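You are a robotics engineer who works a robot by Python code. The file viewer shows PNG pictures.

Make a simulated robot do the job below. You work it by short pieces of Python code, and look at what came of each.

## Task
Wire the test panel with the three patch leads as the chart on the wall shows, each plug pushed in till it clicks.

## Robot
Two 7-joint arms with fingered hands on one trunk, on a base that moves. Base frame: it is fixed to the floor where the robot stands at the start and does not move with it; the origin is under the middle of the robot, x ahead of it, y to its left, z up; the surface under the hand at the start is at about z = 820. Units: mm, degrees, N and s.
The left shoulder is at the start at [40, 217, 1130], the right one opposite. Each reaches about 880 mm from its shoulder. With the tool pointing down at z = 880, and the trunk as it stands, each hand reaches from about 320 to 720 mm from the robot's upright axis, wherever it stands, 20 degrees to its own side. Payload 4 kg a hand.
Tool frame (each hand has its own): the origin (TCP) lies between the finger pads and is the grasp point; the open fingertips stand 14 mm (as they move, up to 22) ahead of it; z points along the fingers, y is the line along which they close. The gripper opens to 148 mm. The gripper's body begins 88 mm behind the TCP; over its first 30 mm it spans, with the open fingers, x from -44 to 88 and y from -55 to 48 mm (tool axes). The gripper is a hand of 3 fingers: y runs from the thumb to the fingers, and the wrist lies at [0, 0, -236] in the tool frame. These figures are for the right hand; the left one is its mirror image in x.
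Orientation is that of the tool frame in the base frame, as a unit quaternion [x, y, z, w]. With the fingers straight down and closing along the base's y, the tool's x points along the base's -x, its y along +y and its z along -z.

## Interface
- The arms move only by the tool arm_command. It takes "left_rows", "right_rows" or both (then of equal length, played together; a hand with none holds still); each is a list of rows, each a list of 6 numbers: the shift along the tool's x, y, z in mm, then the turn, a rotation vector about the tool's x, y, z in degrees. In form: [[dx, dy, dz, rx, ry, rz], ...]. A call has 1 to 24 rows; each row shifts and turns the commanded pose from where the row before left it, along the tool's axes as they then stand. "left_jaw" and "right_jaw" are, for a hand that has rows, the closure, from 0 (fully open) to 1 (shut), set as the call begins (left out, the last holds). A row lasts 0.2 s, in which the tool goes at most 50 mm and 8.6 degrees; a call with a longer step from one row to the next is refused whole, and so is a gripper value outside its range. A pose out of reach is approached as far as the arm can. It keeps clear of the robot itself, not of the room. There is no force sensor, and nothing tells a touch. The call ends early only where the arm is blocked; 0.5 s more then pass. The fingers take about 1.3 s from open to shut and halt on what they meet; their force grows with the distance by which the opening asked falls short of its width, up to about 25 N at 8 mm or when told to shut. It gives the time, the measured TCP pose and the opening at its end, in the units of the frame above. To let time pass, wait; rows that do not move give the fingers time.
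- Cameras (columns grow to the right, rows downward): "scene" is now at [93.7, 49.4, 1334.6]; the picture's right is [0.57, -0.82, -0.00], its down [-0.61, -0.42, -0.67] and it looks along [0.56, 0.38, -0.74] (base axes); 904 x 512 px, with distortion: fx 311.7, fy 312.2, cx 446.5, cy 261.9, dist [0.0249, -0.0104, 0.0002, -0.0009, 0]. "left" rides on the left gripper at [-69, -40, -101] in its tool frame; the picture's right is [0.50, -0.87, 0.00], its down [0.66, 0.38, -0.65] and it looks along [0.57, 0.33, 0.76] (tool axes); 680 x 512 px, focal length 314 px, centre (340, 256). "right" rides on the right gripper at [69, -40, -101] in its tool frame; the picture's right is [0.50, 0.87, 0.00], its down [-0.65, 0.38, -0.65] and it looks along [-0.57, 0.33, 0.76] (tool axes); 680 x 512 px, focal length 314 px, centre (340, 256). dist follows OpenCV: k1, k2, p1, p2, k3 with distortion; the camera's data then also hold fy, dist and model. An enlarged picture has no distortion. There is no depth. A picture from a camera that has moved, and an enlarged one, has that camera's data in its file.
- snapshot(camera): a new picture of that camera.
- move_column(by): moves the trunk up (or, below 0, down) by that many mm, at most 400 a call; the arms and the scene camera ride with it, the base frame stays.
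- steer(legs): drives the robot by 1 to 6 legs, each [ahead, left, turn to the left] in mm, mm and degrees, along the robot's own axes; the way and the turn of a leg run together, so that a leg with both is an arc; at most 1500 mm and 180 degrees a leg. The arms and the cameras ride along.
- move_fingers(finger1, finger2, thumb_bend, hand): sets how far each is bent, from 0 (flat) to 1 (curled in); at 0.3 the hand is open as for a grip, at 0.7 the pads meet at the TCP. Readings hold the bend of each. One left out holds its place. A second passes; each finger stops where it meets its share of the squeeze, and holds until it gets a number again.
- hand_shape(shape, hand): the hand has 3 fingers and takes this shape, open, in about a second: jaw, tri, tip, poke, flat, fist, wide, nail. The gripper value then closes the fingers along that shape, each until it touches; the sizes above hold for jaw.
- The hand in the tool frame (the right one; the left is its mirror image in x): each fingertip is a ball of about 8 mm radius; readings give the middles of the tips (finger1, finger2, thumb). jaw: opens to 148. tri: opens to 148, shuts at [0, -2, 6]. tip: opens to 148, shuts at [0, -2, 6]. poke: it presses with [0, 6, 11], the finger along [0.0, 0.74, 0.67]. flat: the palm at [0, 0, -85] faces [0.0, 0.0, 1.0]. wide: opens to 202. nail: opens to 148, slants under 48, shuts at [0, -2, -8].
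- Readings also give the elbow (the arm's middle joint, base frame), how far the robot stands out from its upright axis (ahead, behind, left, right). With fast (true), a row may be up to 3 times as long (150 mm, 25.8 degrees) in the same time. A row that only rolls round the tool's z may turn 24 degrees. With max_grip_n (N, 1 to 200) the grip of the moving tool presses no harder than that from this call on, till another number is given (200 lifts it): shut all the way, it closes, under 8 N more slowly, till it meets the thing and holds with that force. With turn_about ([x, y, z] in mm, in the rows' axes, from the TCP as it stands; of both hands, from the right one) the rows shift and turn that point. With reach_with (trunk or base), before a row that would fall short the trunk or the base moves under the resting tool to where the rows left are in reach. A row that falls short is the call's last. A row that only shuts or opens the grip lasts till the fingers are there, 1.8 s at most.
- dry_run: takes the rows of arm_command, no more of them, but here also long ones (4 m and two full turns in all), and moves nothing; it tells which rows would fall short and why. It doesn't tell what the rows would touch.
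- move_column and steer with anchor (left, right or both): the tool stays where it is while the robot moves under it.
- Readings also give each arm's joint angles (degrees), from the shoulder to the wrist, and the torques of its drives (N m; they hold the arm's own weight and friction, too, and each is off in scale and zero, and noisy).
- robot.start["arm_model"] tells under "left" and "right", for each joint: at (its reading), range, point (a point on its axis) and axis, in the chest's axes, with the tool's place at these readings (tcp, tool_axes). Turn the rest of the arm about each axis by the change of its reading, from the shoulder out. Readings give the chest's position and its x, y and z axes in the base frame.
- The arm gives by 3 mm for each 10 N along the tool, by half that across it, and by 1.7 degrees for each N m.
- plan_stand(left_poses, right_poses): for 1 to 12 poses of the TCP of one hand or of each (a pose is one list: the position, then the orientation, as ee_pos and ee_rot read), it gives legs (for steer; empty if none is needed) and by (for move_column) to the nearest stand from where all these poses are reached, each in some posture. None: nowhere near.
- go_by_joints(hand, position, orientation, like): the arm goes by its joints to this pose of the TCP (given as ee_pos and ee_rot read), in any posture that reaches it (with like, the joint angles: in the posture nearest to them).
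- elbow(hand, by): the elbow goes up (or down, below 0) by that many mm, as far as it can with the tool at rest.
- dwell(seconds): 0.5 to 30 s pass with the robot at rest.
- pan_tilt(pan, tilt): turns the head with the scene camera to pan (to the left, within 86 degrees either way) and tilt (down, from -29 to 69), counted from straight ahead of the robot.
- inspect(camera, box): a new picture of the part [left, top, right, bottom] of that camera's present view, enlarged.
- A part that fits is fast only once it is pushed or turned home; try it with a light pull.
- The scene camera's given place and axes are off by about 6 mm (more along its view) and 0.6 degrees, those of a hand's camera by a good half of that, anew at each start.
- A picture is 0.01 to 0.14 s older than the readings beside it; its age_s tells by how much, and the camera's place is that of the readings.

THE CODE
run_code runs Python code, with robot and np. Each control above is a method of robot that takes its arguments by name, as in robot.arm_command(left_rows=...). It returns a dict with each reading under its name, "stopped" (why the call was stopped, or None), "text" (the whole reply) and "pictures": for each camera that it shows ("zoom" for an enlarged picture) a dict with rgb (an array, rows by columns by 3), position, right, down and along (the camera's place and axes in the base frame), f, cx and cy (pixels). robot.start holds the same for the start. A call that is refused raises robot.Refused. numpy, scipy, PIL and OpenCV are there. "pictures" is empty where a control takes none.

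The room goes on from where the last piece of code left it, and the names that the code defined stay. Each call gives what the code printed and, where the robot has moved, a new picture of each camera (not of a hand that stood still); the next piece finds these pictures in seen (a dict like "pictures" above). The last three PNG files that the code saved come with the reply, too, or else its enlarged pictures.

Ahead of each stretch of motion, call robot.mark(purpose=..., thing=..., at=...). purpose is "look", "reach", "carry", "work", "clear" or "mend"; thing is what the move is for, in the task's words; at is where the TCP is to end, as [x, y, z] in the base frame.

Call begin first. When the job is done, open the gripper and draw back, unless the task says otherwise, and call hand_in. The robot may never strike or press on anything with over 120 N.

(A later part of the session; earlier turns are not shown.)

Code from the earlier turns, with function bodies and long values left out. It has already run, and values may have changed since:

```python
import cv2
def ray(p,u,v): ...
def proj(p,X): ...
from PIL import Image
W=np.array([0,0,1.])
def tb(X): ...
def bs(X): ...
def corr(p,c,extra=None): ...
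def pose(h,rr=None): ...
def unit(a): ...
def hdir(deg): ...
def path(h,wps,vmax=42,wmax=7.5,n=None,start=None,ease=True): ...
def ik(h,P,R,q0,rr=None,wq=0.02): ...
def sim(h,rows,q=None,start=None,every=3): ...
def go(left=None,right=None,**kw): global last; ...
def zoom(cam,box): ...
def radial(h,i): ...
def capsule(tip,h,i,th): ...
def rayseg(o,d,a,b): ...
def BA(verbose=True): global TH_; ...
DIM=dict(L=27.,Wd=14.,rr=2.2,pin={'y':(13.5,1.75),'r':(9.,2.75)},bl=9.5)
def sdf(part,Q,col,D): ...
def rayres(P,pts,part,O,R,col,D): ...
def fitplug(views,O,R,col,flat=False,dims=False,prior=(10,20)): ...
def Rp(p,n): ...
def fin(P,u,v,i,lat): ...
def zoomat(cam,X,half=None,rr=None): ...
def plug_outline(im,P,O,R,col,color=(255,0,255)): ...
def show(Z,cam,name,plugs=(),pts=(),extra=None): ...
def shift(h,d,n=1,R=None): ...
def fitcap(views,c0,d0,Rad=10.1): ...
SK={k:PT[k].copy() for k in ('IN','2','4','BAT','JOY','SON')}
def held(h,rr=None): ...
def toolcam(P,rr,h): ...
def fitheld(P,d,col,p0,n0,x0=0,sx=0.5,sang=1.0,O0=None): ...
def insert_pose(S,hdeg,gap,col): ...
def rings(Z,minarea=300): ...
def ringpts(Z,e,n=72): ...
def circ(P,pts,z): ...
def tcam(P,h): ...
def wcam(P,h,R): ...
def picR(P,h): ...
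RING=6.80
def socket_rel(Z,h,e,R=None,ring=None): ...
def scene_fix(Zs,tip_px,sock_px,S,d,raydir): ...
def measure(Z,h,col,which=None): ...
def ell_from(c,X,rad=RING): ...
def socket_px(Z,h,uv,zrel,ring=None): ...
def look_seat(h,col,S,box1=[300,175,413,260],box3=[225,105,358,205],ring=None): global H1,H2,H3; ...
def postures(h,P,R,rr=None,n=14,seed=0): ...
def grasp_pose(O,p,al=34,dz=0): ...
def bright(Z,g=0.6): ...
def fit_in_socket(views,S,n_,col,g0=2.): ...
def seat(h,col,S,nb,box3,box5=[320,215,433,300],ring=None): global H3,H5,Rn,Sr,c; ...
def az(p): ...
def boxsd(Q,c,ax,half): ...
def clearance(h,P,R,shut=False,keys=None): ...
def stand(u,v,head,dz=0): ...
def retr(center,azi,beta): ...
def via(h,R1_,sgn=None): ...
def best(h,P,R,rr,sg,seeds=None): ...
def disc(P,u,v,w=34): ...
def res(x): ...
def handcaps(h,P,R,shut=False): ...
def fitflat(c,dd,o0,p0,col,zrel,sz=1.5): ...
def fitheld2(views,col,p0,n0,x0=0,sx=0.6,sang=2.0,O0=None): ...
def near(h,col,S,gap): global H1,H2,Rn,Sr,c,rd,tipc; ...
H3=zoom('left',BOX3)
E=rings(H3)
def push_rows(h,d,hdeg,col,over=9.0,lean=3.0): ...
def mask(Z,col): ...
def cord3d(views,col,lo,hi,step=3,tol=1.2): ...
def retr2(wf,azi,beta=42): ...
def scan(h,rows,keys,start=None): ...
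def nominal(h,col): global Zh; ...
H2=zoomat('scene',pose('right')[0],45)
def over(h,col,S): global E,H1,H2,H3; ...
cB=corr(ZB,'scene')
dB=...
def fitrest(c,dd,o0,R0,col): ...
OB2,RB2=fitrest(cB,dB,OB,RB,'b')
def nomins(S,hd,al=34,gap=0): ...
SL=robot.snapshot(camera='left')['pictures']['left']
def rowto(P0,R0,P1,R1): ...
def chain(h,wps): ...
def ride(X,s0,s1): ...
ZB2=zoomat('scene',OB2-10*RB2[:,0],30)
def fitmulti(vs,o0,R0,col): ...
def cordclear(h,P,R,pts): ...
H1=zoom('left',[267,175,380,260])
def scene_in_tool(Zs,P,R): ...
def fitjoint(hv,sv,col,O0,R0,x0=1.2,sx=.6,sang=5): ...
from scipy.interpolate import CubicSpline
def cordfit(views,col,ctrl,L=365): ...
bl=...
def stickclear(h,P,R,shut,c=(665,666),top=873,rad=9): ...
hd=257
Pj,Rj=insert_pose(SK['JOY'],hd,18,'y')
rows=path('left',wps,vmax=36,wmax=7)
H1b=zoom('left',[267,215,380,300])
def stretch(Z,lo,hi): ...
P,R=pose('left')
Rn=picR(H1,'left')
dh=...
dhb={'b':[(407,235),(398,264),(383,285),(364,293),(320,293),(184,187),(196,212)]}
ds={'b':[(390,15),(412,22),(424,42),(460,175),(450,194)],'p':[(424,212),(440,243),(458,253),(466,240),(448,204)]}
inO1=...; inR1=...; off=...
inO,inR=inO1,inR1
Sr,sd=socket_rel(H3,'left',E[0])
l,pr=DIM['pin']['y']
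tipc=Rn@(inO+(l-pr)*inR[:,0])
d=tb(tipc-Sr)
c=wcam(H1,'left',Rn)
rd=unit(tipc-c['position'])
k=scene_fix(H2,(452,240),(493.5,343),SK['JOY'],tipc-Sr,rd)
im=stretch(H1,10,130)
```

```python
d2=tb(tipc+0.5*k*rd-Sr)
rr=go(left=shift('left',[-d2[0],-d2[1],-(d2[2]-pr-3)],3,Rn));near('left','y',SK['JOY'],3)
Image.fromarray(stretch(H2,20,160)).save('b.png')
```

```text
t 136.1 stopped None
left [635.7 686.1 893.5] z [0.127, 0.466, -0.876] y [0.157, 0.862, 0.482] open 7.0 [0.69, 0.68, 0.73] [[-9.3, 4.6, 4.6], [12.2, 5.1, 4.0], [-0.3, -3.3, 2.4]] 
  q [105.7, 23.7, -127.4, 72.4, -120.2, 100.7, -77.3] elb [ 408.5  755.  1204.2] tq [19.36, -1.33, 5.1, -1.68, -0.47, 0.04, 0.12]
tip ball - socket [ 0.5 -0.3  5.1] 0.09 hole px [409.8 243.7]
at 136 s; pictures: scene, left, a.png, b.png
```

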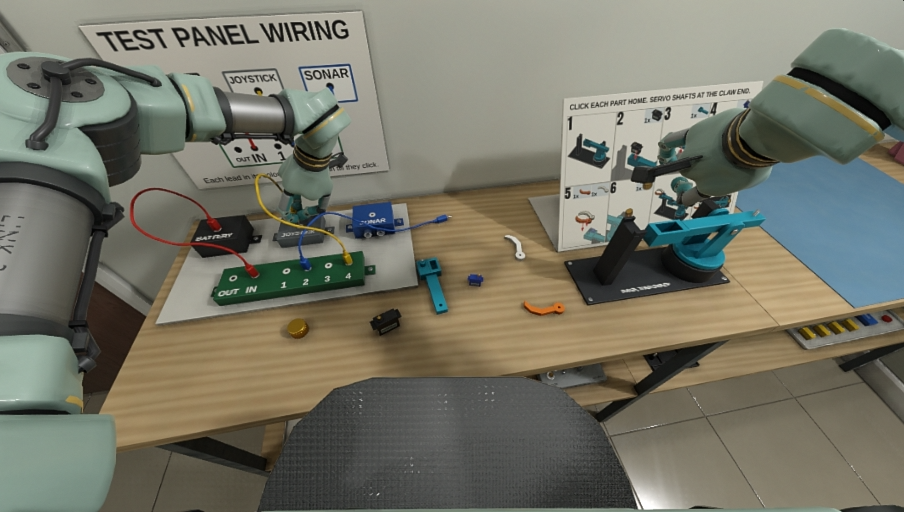

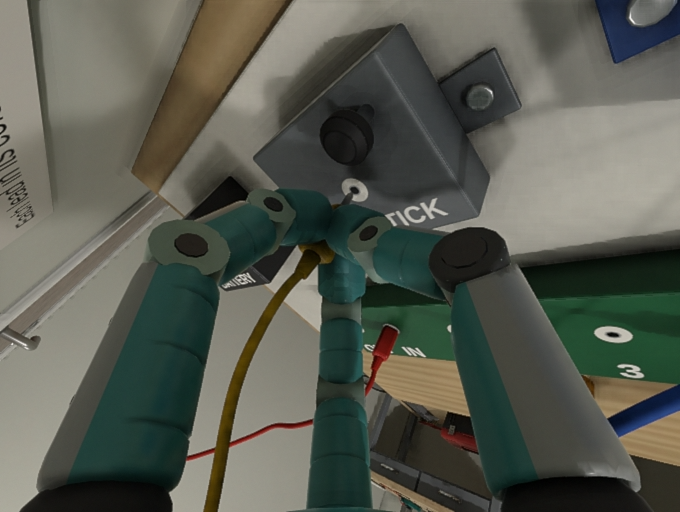

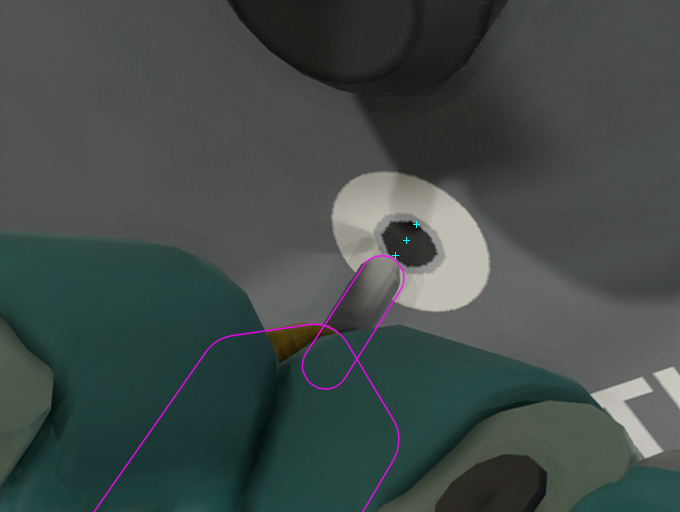

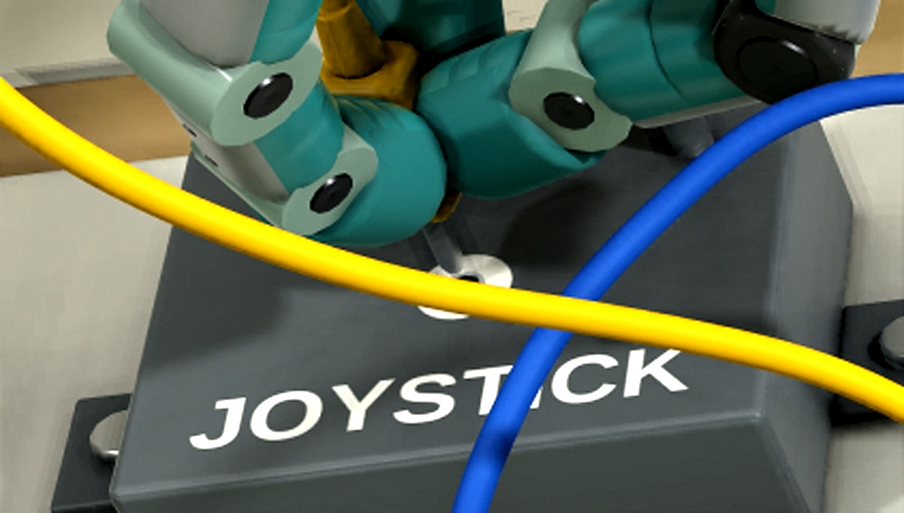

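```python
d=tb(tipc+0.5*k*rd-Sr);print(d)
robot.mark(purpose='work',thing='push yellow plug into JOYSTICK',at=[float(x) for x in (pose('left')[0]-17*W).round()])
rr=go(left=push_rows('left',d,hd,'y'))
H5=zoom('left',[267,175,380,260]);Image.fromarray(stretch(H5,5,150)).save('a.png')
H2=zoomat('scene',SK['JOY']+5*W,25);Image.fromarray(stretch(H2,20,160)).save('b.png')
H6=zoom('left',[247,215,360,300]);im=stretch(H6,0,130);P,R=pose('left');Rn=picR(H6,'left');plug_outline(im,tcam(H6,'left'),inO,inR,'y');Image.fromarray(im).save('c.png')
print('front face over socket',tb(P+Rn@inO)-np.array([637,696.8,857]))
```

```text
[ 0.4 -0.   4.8]
t 138.2 stopped None
left [634.  686.5 875.3] z [0.133, 0.465, -0.875] y [0.155, 0.862, 0.482] open 7.7 [0.69, 0.68, 0.73] [[-11.2, 4.9, 3.8], [11.1, 6.2, 4.8], [-0.2, -2.1, 3.4]] 
  q [103.6, 23.8, -127.3, 72.1, -121.0, 98.8, -75.5] elb [ 408.9  755.5 1187.5] tq [11.21, 0.32, 1.93, -0.61, 0.76, 0.05, 0.02]
front face over socket [-1.9  1.5 -1.5]
at 138 s; pictures: scene, left, a.png, b.png, c.png
```

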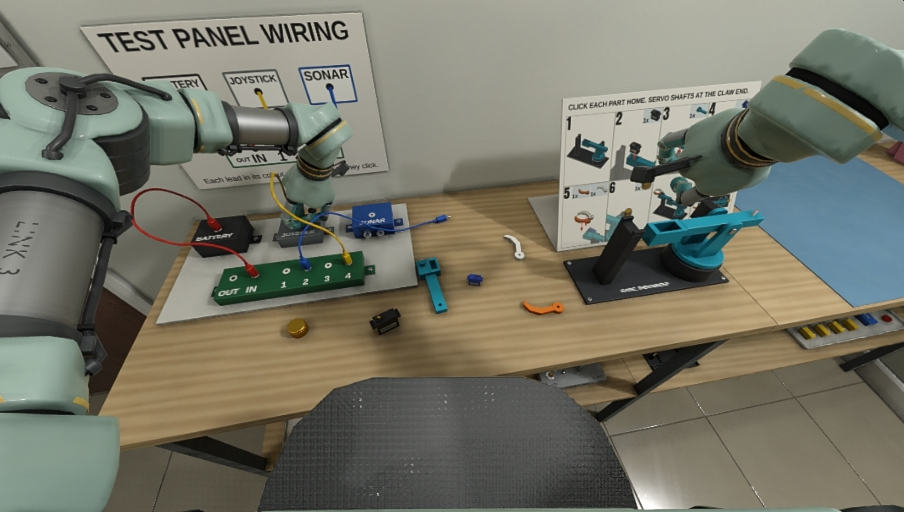

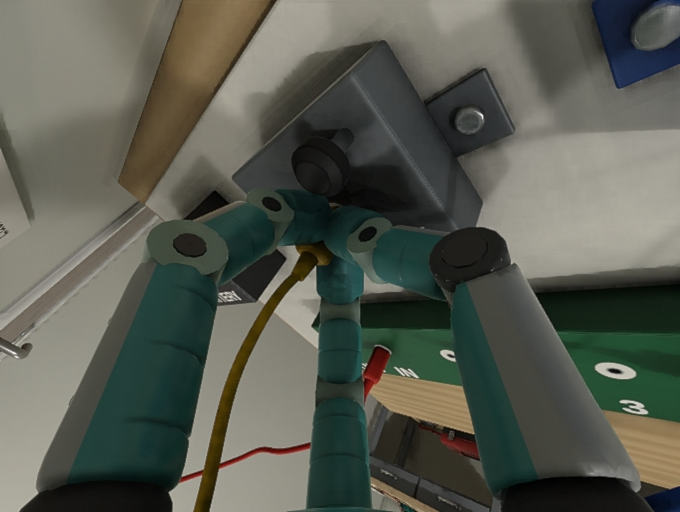

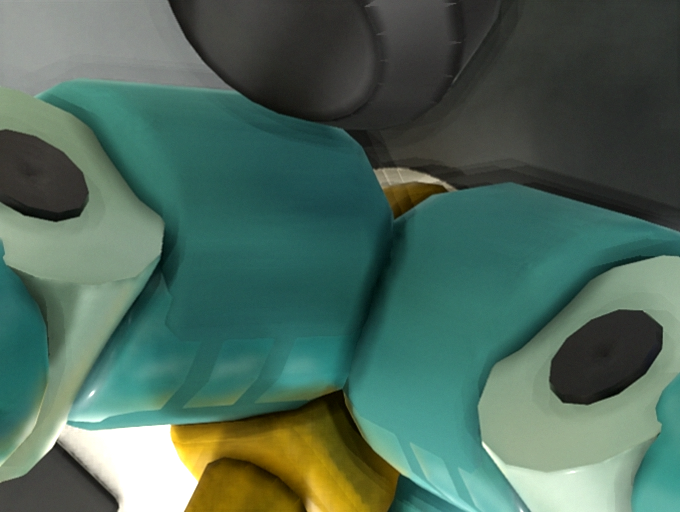

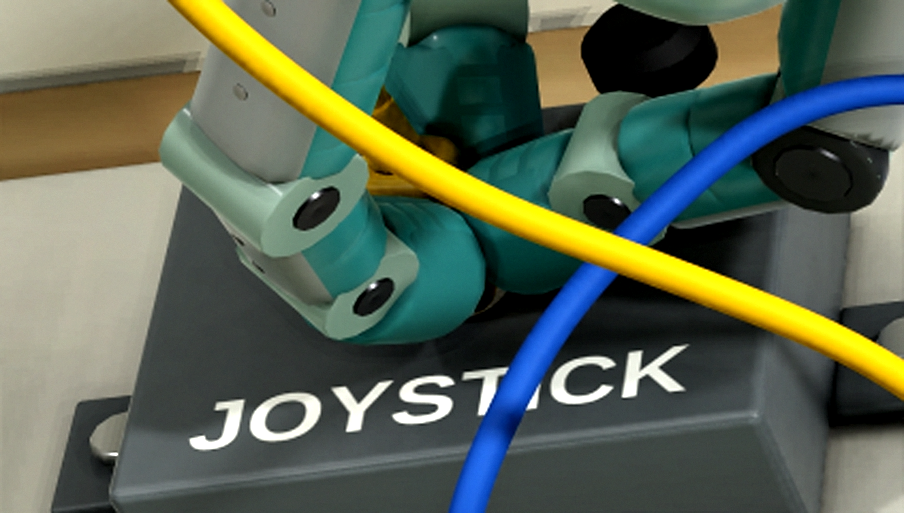

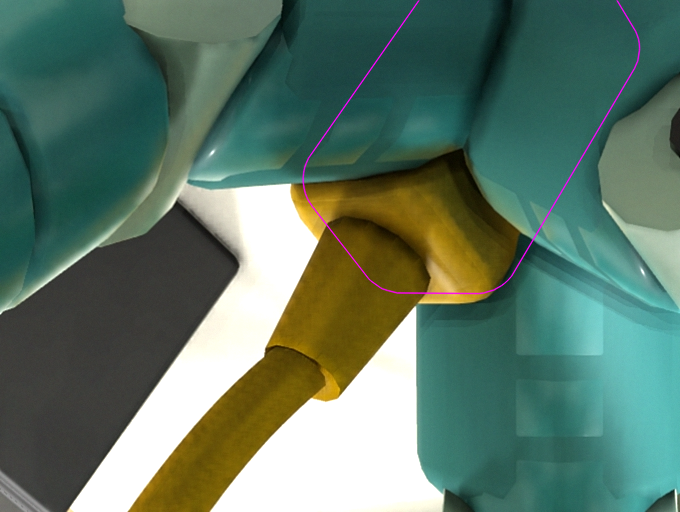

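```python
def ringcheck(h,col,H5,H6,dh,dhb,sleeve,lo=5,hi=150):
    Rn=picR(H5,h);R0=Rn.T@Rp(-W,Rn@inR[:,2])
    o,r_,_=fitjoint([(tcam(H5,h),dh,None),(tcam(H6,h),dhb,sleeve)],[],col,inO,R0,x0=(inO-17*inR[:,0])[0],sx=.8,sang=1.5)
    im=stretch(H5,lo,hi);c=tcam(H5,h);plug_outline(im,c,o,r_,col)
    for gap,cc in ((0,(0,255,255)),(1.5,(0,255,0)),(3,(255,0,0))):
        pts=np.array([proj(c,o+gap*r_[:,0]+RING*(np.cos(a)*r_[:,1]+np.sin(a)*r_[:,2])) for a in np.linspace(0,2*np.pi,60)])
        cv2.polylines(im,[(pts*16).astype(np.int32)],True,cc,1,cv2.LINE_AA,4)
    Image.fromarray(im[60:330,250:600]).resize((1050,810),Image.LANCZOS).save('a.png')
ringcheck('left','y',H5,H6,{'b':[(384,188),(415,182),(440,184)]},{'b':[(519,240),(508,272),(490,296),(470,303),(425,303),(291,190),(303,218)]},(303,373))
```

```text
res [-0.9  0.3  0.5 -3.7  0.5  0.7 -0.2  0.2 -0.3 -0.6  0.5 -1.7] 
sd [0.2 0.3 0.5 1.3 1.1 0.8 1.5 1.5 1.5] off [0. 0. 0.] 
 O [ 2.   1.4 22.4] p [0.027, -0.492, 0.87] n [0.025, -0.87, -0.493] pinch x 1.52 rot [-0.  -0.6  0.8]
at 138 s; pictures: a.png
```

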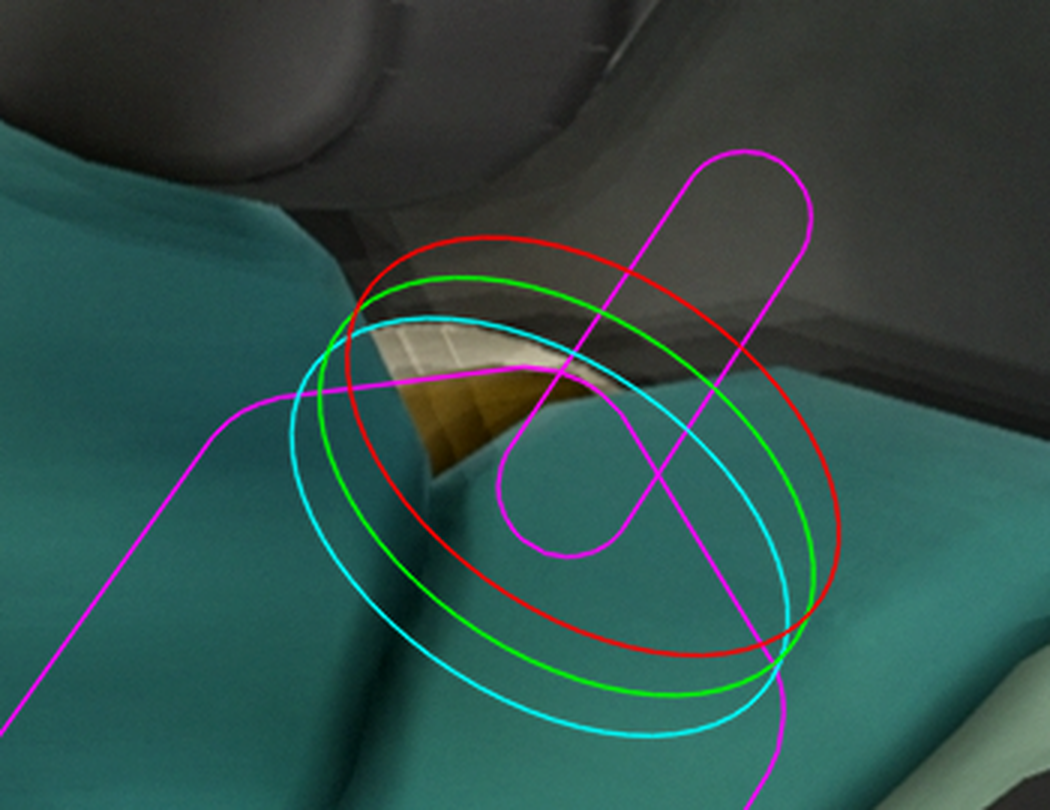

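```python
robot.mark(purpose='work',thing='light pull on yellow plug in JOYSTICK',at=[float(x) for x in (pose('left')[0]+3*W).round()])
rr=go(left=shift('left',3.8*tb(hdir(hd))+[0,0,12.0],3,Rn))
H5=zoom('left',[267,175,380,260]);Image.fromarray(stretch(H5,5,150)).save('a.png')
H2=zoomat('scene',SK['JOY']+5*W,25);Image.fromarray(stretch(H2,20,160)).save('b.png')
```

```text
t 139.3 stopped None
left [633.1 685.3 876.8] z [0.127, 0.466, -0.876] y [0.159, 0.862, 0.482] open 7.1 [0.69, 0.68, 0.73] [[-11.3, 5.1, 4.7], [11.1, 6.2, 4.8], [-0.3, -3.0, 3.1]] 
  q [104.2, 23.8, -127.4, 72.9, -120.7, 99.3, -75.4] elb [ 408.   756.  1194.7] tq [20.82, -1.44, 5.6, -0.85, 0.25, 0.84, 0.08]
at 139 s; pictures: scene, a.png, b.png
```

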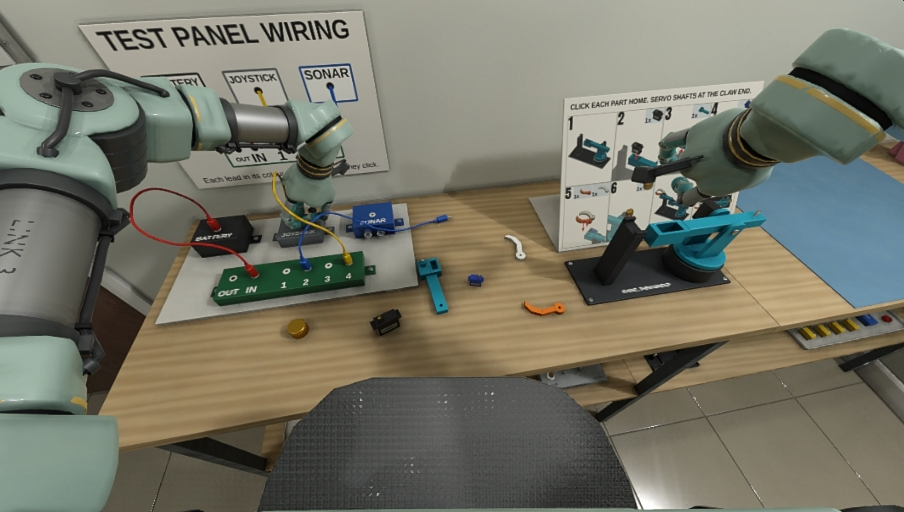

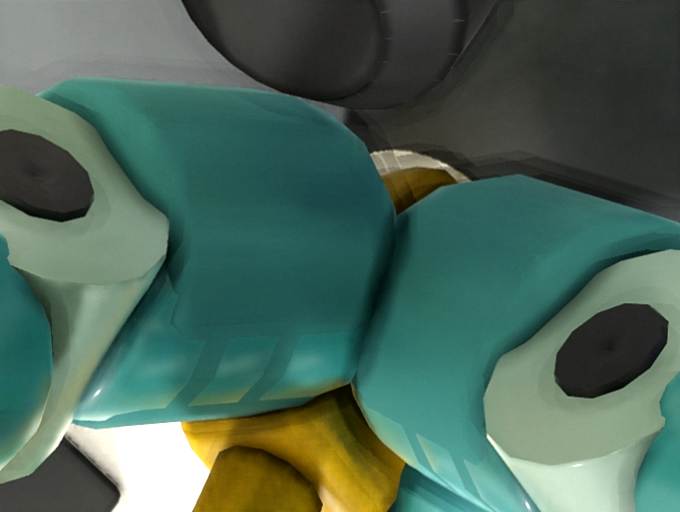

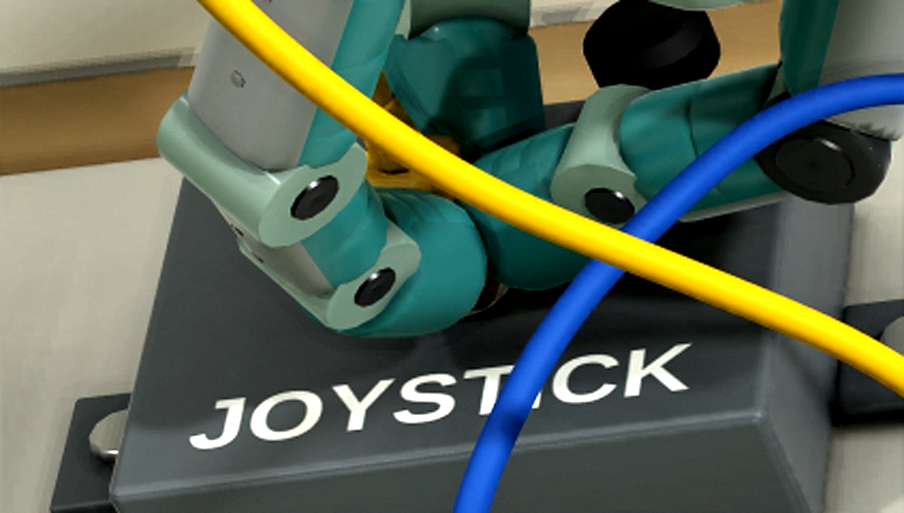

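```python
cB2=corr(ZB2,'scene')
dB2={'b':[(365,245),(420,228),(480,211),(497,219),(514,250),(514,298),(500,309),(440,327),(385,343),(368,333),(349,262)],'p':[(530,236),(570,224),(583,232),(572,242),(530,254)]}
fs=fitmulti([(cB,dB),(cB2,dB2)],OB2,RB2,'b')
for o,r_ in fs: print(tb(o),az(r_[:,0]),'pitch',np.degrees(np.arcsin(r_[2,0])))
OB3,RB3=fs[1]
ZB3=zoomat('scene',OB2-10*RB2[:,0],30);show(ZB3,'scene','a.png',[(OB3,RB3,'b')])
GB,GBR=grasp_pose(OB3,RB3[:,0],38);print(tb(GB),clearance('left',GB,GBR,keys=['son','wall','green','joy']),cordclear('left',GB,GBR,bl[::12]))
P,R=pose('left');fR=via('left',GBR)
wps=[(P+20*hdir(hd)+45*W,R),(bs([622,635,985]),fR(.06)),(bs([620,540,1005]),fR(.45)),(bs([630,420,965]),fR(.9)),(GB+65*W,GBR)]
rows=path('left',wps,vmax=42,wmax=7.8);print(len(rows),scan('left',rows,['wall','son']));sim('left',rows)
print(robot.dry_run(left_rows=rows)['text'].split('\n')[0])
```

```text
res [-0.6 -0.2 -0.7  0.  -1.3  0.4 -1.5 -1.1 -0.9 -1.3  0.7 -1.6 -1.6  0.3 -0.6  0.2 -0.3 -0.  -0.3  0.9 -1.2  0.1  0.9  0.5  0.2 -0.3 -1.1 -0.4 -0.6
 -0.9 -2.4 -3. ] sd [2.6 0.6 0.6]
[638.4 364.7 826.7] 284.4711235513788 pitch -0.5576252706086562
[636.5 364.6 826.7] 284.4711235513788 pitch -0.5576252706086562
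[632.2 381.2 840.3] {'green': np.float64(74.3), 'joy': np.float64(117.9), 'son': np.float64(7.2), 'wall': np.float64(31.4)} [120, 110, 100, 90, 79, 67, 54, 41, 35, 34, 35, 29, 27, 30, 34, 32, 22]
15 {'son': 43.5, 'wall': 31.0}
0 [631.2 677.4 895.5] q [ 106.   23. -127.   72. -120.  101.  -77.] e 0.0 elb [ 411.  746. 1203.] wr [ 601.  568. 1102.]
3 [620.8 623.9 989.8] q [ 114.   21. -122.   71. -112.  107.  -81.] e 0.0 elb [ 397.  739. 1255.] wr [ 594.  547. 1211.]
6 [ 619.7  557.6 1004.4] q [ 110.   26. -108.   70. -104.  100.  -71.] e 0.0 elb [ 399.  764. 1236.] wr [ 596.  566. 1239.]
9 [623.6 486.4 996.1] q [101.  30. -94.  73. -98.  84. -57.] e 0.0 elb [ 406.  784. 1186.] wr [ 595.  580. 1210.]
12 [630.4 414.3 960.3] q [ 86.  31. -82.  77. -94.  62. -44.] e 0.0 elb [ 409.  789. 1105.] wr [ 589.  576. 1126.]
14 [632.2 381.2 905.3] q [ 76.  28. -78.  75. -94.  51. -43.] e 0.0 elb [ 405.  774. 1051.] wr [ 586.  561. 1050.]
every row is in reach
at 139 s; pictures: scene, a.png
```

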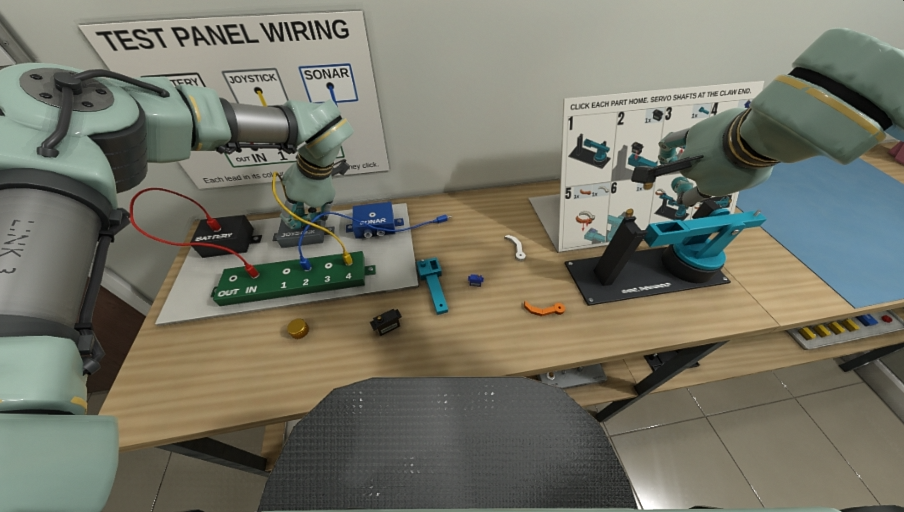

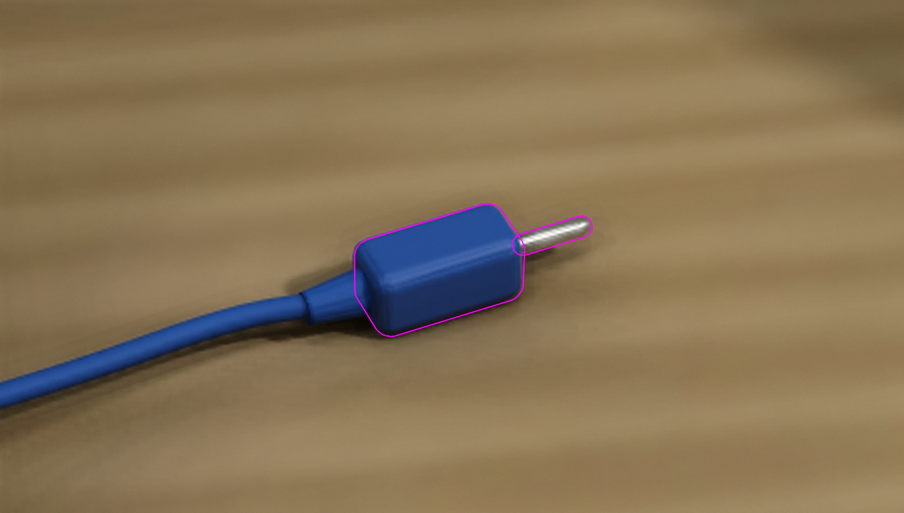

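```python
robot.mark(purpose='clear',thing='yellow plug in JOYSTICK',at=[float(x) for x in wps[1][0].round()])
last=robot.move_fingers(finger1=0.63,finger2=0.63,thumb_bend=0.69,hand='left');print(last['left_fingertips'])
rr=go(left=path('left',wps[:2],vmax=36))
ZA2=zoomat('scene',bs([570,660,880]),110);Image.fromarray(ZA2['rgb']).save('a.png');Image.fromarray(bright(zoomat('scene',SK['JOY']+10*W,25),.8)).save('b.png');Image.fromarray(bright(zoomat('left',SK['JOY']+12*W,57),.7)).save('c.png')
```

```text
[[-18.0, 9.3, 5.3], [19.4, 11.1, 6.1], [-0.1, -9.2, 6.6]]
t 142.3 stopped None
left [623.3 636.5 984.3] z [0.114, 0.387, -0.915] y [0.145, 0.905, 0.4] open 12.1 [0.63, 0.63, 0.69] [[-18.0, 9.3, 5.3], [17.7, 12.0, 6.6], [-0.3, -10.5, 5.9]] 
  q [114.8, 20.8, -124.8, 71.7, -113.5, 107.7, -81.8] elb [ 396.2  735.8 1257. ] tq [19.0, -0.93, 4.92, -2.6, -0.34, 0.07, 0.06]
at 142 s; pictures: scene, left, a.png, b.png, c.png
```

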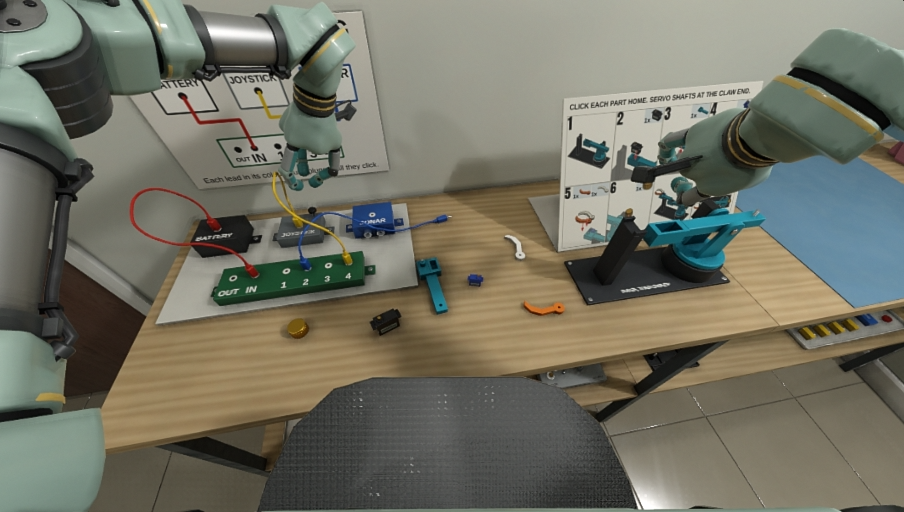

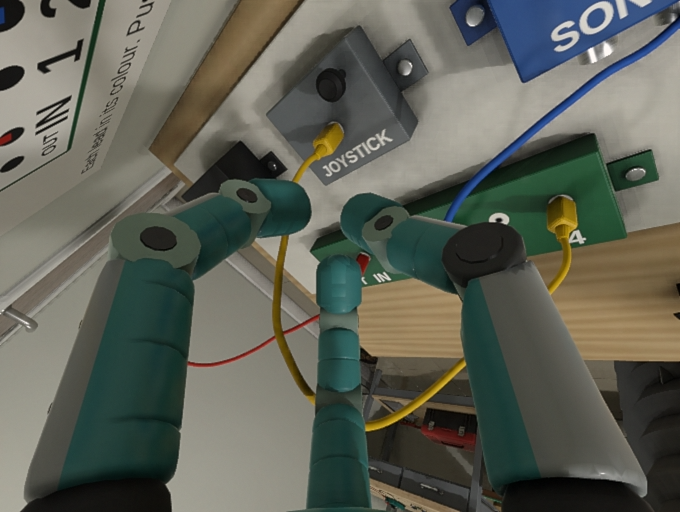

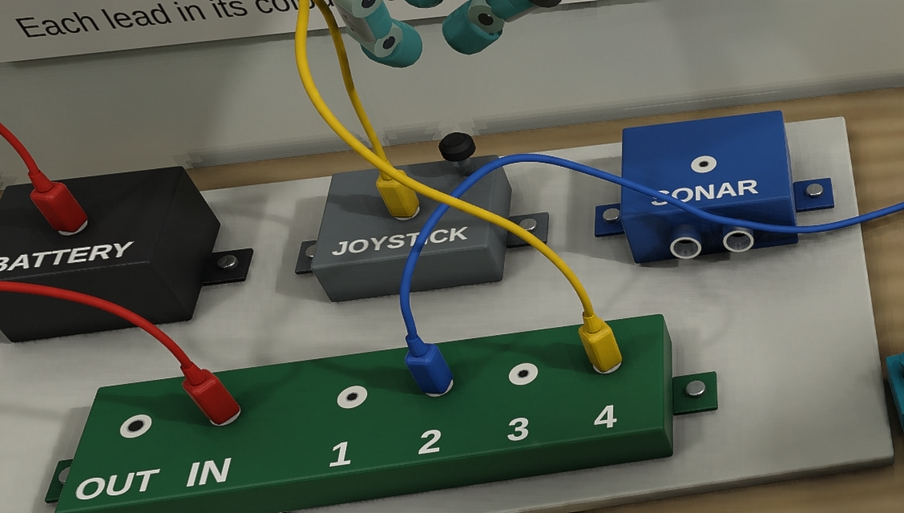

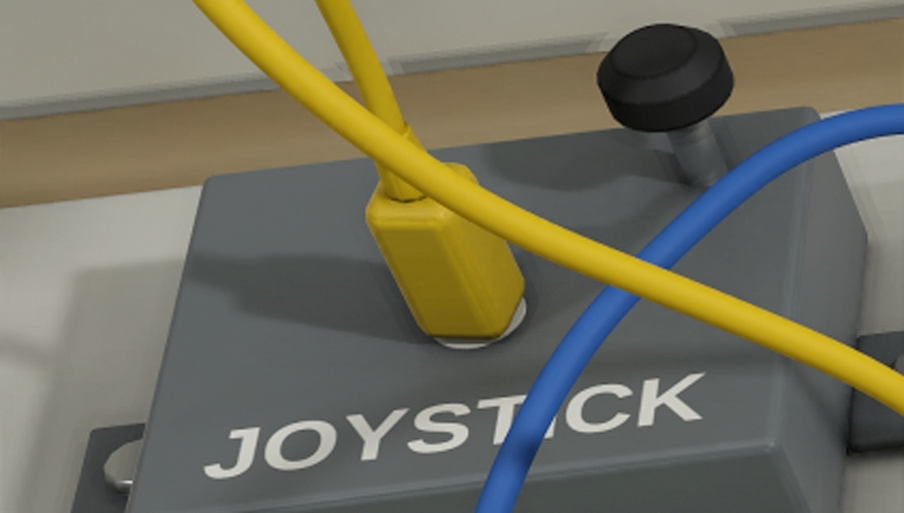

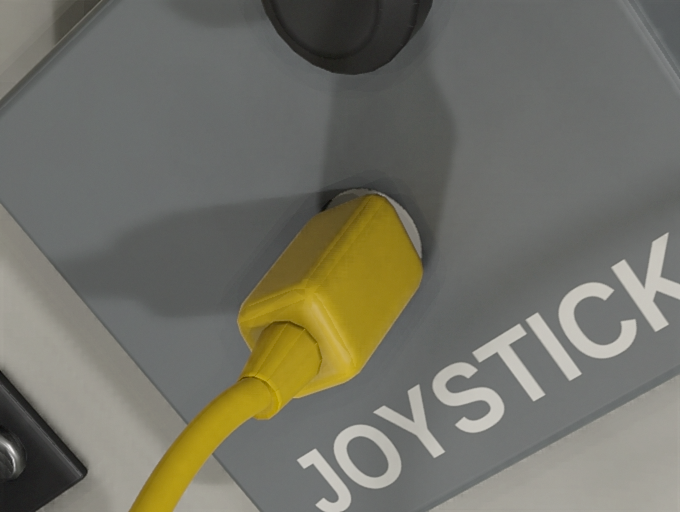

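```python
SL=last['pictures']['left'];SS=last['pictures']['scene']
yl=cordfit([(SL,'left',[(302,170),(284,245),(277,310),(290,365),(308,397),(372,426),(410,411),(460,368),(556,285),(568,255)]),(ZA2,'scene',[(588,300),(560,255),(500,219),(420,186),(350,142),(312,90),(301,30),(372,140),(348,80),(338,35)]),(SS,'scene',[(277,173)])],'y',
 [[513,588,888],[512,625,925],[520,680,955],[560,720,995],[610,725,985],[632,705,935],[637,696,892]],L=350)
print(yl[::12].round().astype(int).tolist())
def armclear(h,P,R,q0,pts):
    q,e,J=ik(h,P,R,q0);a,b=J[3],J[5];t=np.clip((pts-a)@(b-a)/((b-a)@(b-a)),0,1);dd=np.linalg.norm(pts-a-t[:,None]*(b-a),axis=1);return q.round(),a.round(),dd.min().round(),pts[dd.argmin()].round()
for q0 in ([76,28,-78,75,-94,51,-43],[85,24,-110,72,-55,45,-60],[95,20,-125,72,-40,50,-60]):
    print(armclear('left',GB,GBR,q0,yl))
```

```text
Traceback (most recent call last):
  File "code140", line 1, in <module>
    SL=last['pictures']['left'];SS=last['pictures']['scene']
       ~~~~~~~~~~~~~~~~^^^^^^^^
KeyError: 'left'
at 142 s; pictures: none, as the robot has not moved
```

```python
SL=robot.snapshot(camera='left')['pictures']['left'];SS=robot.snapshot(camera='scene')['pictures']['scene']
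yl=cordfit([(SL,'left',[(302,170),(284,245),(277,310),(290,365),(308,397),(372,426),(410,411),(460,368),(556,285),(568,255)]),(ZA2,'scene',[(588,300),(560,255),(500,219),(420,186),(350,142),(312,90),(301,30),(372,140),(348,80),(338,35)]),(SS,'scene',[(277,173)])],'y',
 [[513,588,888],[512,625,925],[520,680,955],[560,720,995],[610,725,985],[632,705,935],[637,696,892]],L=350)
print(yl[::12].round().astype(int).tolist())
def armclear(h,P,R,q0,pts):
    q,e,J=ik(h,P,R,q0);a,b=J[3],J[5];t=np.clip((pts-a)@(b-a)/((b-a)@(b-a)),0,1);dd=np.linalg.norm(pts-a-t[:,None]*(b-a),axis=1);return q.round(),a.round(),dd.min().round(),pts[dd.argmin()].round()
for q0 in ([76,28,-78,75,-94,51,-43],[85,24,-110,72,-55,45,-60],[95,20,-125,72,-40,50,-60]):
    print(armclear('left',GB,GBR,q0,yl))
```

```text
[1.2 0.7 0.9 1.7 0.1 1.2 1.2 2.8 2.  0.1 1.1 1.3 0.7 1.8 2.3 8.7 5.  5.7 7.  1.7 4.3 5.4]
[[513, 588, 888], [515, 589, 912], [515, 606, 942], [514, 632, 973], [516, 662, 1001], [524, 687, 1020], [541, 701, 1024], [565, 703, 1015], [588, 697, 1005], [604, 687, 1001], [611, 678, 1002], [614, 674, 1000], [618, 678, 991], [622, 686, 973], [626, 696, 950], [630, 703, 926], [635, 702, 903]]
(array([ 69.,  26., -77.,  71., -92.,  47., -49.]), array([ 395.,  764., 1012.]), np.float64(11.0), array([515., 650., 990.]))
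(array([  84.,   26., -106.,   71.,  -56.,   29.,  -58.]), array([ 412.,  758., 1081.]), np.float64(30.0), array([ 517.,  666., 1005.]))
(array([  88.,   25., -115.,   71.,  -41.,   25.,  -66.]), array([ 416.,  751., 1100.]), np.float64(38.0), array([ 517.,  666., 1005.]))
at 142 s; pictures: none, as the robot has not moved
```

```python
ZA3=zoom('scene',[215,160,395,262]);Image.fromarray(ZA3['rgb']).save('a.png')
cl=corr(SL,'left');cs=corr(ZA3,'scene');im=ZA3['rgb'].copy();M=mask(ZA3,'y')
for u,v in [(302,170),(284,245),(277,310),(290,365),(308,397),(372,426),(410,411),(460,368),(556,285),(568,255)]:
    o,d=ray(cl,u,v);hits=[];prev=False
    for t in np.arange(60,330,.5):
        X=o+t*d;q=proj(cs,X);ins=0<=q[0]<903 and 0<=q[1]<512 and M[int(q[1]),int(q[0])]
        if ins and not prev: hits.append(tb(X).round().tolist())
        prev=ins
    print((u,v),hits)
```

```text
(302, 170) [[637.0, 694.0, 916.0], [635.0, 703.0, 907.0]]
(284, 245) [[623.0, 682.0, 973.0], [617.0, 700.0, 961.0]]
(277, 310) [[609.0, 680.0, 1003.0], [608.0, 683.0, 1002.0]]
(290, 365) []
(308, 397) []
(372, 426) [[553.0, 655.0, 1027.0], [542.0, 665.0, 1024.0]]
(410, 411) [[535.0, 651.0, 1012.0], [524.0, 659.0, 1008.0]]
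(460, 368) [[516.0, 640.0, 979.0]]
(556, 285) [[514.0, 594.0, 927.0]]
(568, 255) [[514.0, 588.0, 905.0], [499.0, 591.0, 891.0]]
at 142 s; pictures: a.png
```

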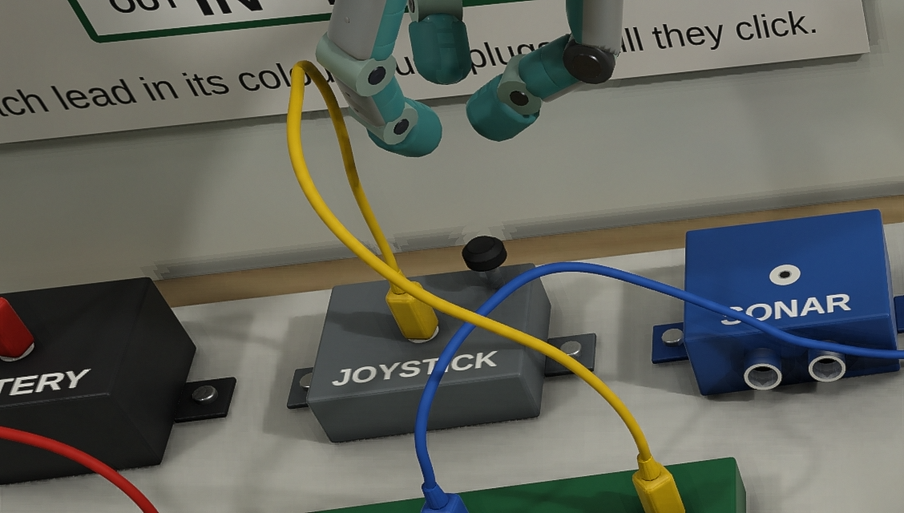

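```python
fR=via('left',GBR)
wps=[(bs([622,530,1010]),fR(.42)),(bs([629,420,995]),fR(.9)),(GB+bs([0,6,130]),GBR)]
rows=path('left',wps,vmax=42,wmax=7.8);print(len(rows),scan('left',rows,['wall','son']))
robot.mark(purpose='reach',thing='free blue plug',at=[float(x) for x in GB.round()])
rr=go(left=rows,left_jaw=0.82)
ZA3=zoom('scene',[215,150,470,294]);Image.fromarray(ZA3['rgb']).save('a.png')
```

```text
12 {'son': 104.0, 'wall': 31.4}
t 145.3 stopped None
left [631.8 386.2 969.5] z [0.204, -0.758, -0.62] y [-0.155, 0.601, -0.784] open 25.3 [0.63, 0.63, 0.63] [[-17.9, 10.2, 6.8], [17.7, 12.0, 6.6], [-0.3, -21.4, 6.3]] 
  q [81.6, 29.5, -76.7, 78.5, -95.8, 56.5, -39.0] elb [ 409.5  785.9 1085.4] tq [18.9, 1.0, 7.28, 1.84, 0.09, -0.52, 0.01]
at 145 s; pictures: scene, left, a.png
```

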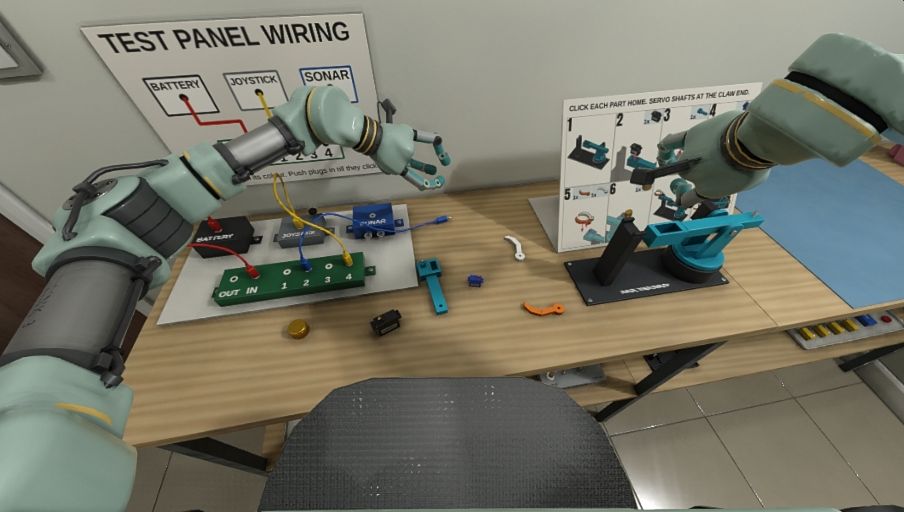

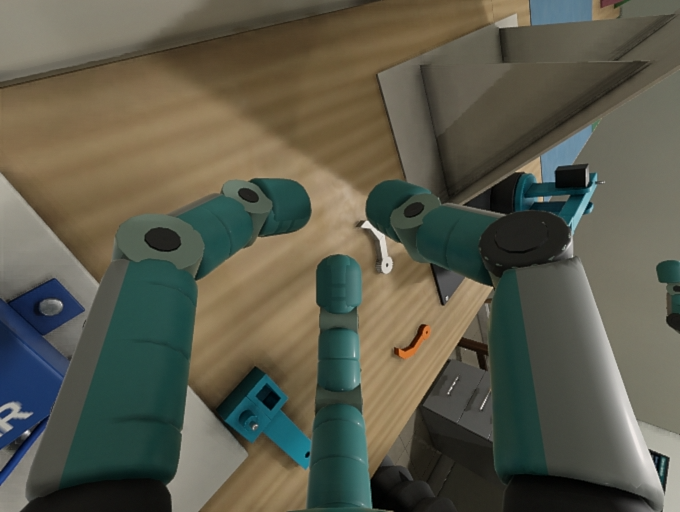

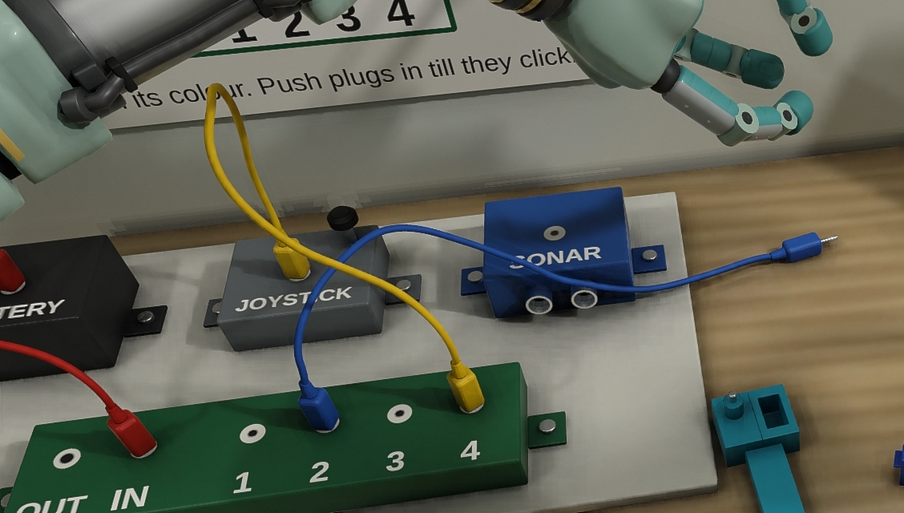

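```python
yl=CubicSpline(np.arange(10),np.array([(513,588,888),(514,594,927),(516,640,979),(524,659,1008),(542,665,1024),(575,672,1025),(608,682,1003),(623,685,973),(637,694,916),(637,696,892)],float))(np.linspace(0,9,90))
P,R=pose('left');q=np.array(last['left_joint angles'])
for q3 in (-90,-105,-120,-130,-138):
    for _ in range(6):
        q[2]=q3;q,e,J=ik('left',P,R,q)
    q2=q.copy()
    for z in np.linspace(0,1,6): q2,e,J2=ik('left',P+(GB-P)*z,R,q2)
    print(q.round(),J[3].round(),'->',armclear('left',GB,GBR,q2,yl))
```

```text
[ 88.  30. -89.  77. -83.  48. -40.] [ 409.  782. 1119.] -> (array([ 74.,  27., -88.,  70., -81.,  40., -50.]), array([ 401.,  764., 1038.]), np.float64(16.0), array([519., 653., 997.]))
[  96.   29. -103.   77.  -67.   39.  -44.] [ 409.  779. 1156.] -> (array([  80.,   26., -100.,   70.,  -65.,   32.,  -54.]), array([ 409.,  761., 1067.]), np.float64(22.0), array([ 523.,  658., 1007.]))
[ 102.   27. -116.   77.  -47.   32.  -53.] [ 408.  768. 1189.] -> (array([  85.,   25., -111.,   70.,  -47.,   27.,  -63.]), array([ 414.,  753., 1093.]), np.float64(29.0), array([ 527.,  661., 1013.]))
[ 106.   25. -125.   77.  -31.   28.  -63.] [ 406.  758. 1211.] -> (array([  89.,   23., -119.,   70.,  -32.,   24.,  -72.]), array([ 417.,  745., 1110.]), np.float64(35.0), array([ 530.,  662., 1016.]))
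[ 110.   23. -131.   77.  -16.   27.  -74.] [ 404.  747. 1227.] -> (array([  92.,   22., -125.,   70.,  -17.,   22.,  -82.]), array([ 418.,  737., 1123.]), np.float64(41.0), array([ 530.,  662., 1016.]))
at 145 s; pictures: none, as the robot has not moved
```

```python
last=robot.elbow(hand='left',by=125);print(last['stopped'],last['left_joint angles'],tb(last['left_elbow']),tb(pose('left')[0]))
rr=go(left=path('left',[(GB+18*W,GBR)],vmax=36))
Zh=zoom('left',[245,185,358,270]);Image.fromarray(bright(Zh,.9)).save('a.png');show(Zh,'left','b.png',[(OB3,RB3,'b')])
ZA3=zoom('scene',[215,150,470,294]);Image.fromarray(ZA3['rgb']).save('c.png')
```

```text
None [106.8, 25.3, -123.9, 78.5, -33.0, 28.0, -60.7] [ 404.3  762.9 1210.7] [632.2 385.8 969.4]
t 148.8 stopped None
left [632.  384.2 859. ] z [0.195, -0.766, -0.613] y [-0.148, 0.595, -0.79] open 25.3 [0.63, 0.63, 0.63] [[-17.9, 10.2, 6.8], [17.7, 12.0, 6.6], [-0.3, -21.4, 6.3]] 
  q [91.9, 24.8, -118.7, 73.4, -35.3, 23.8, -67.4] elb [ 416.9  759.9 1123.1] tq [20.17, 0.11, 6.16, -0.56, 0.19, -0.19, 0.05]
at 149 s; pictures: scene, left, a.png, b.png, c.png
```

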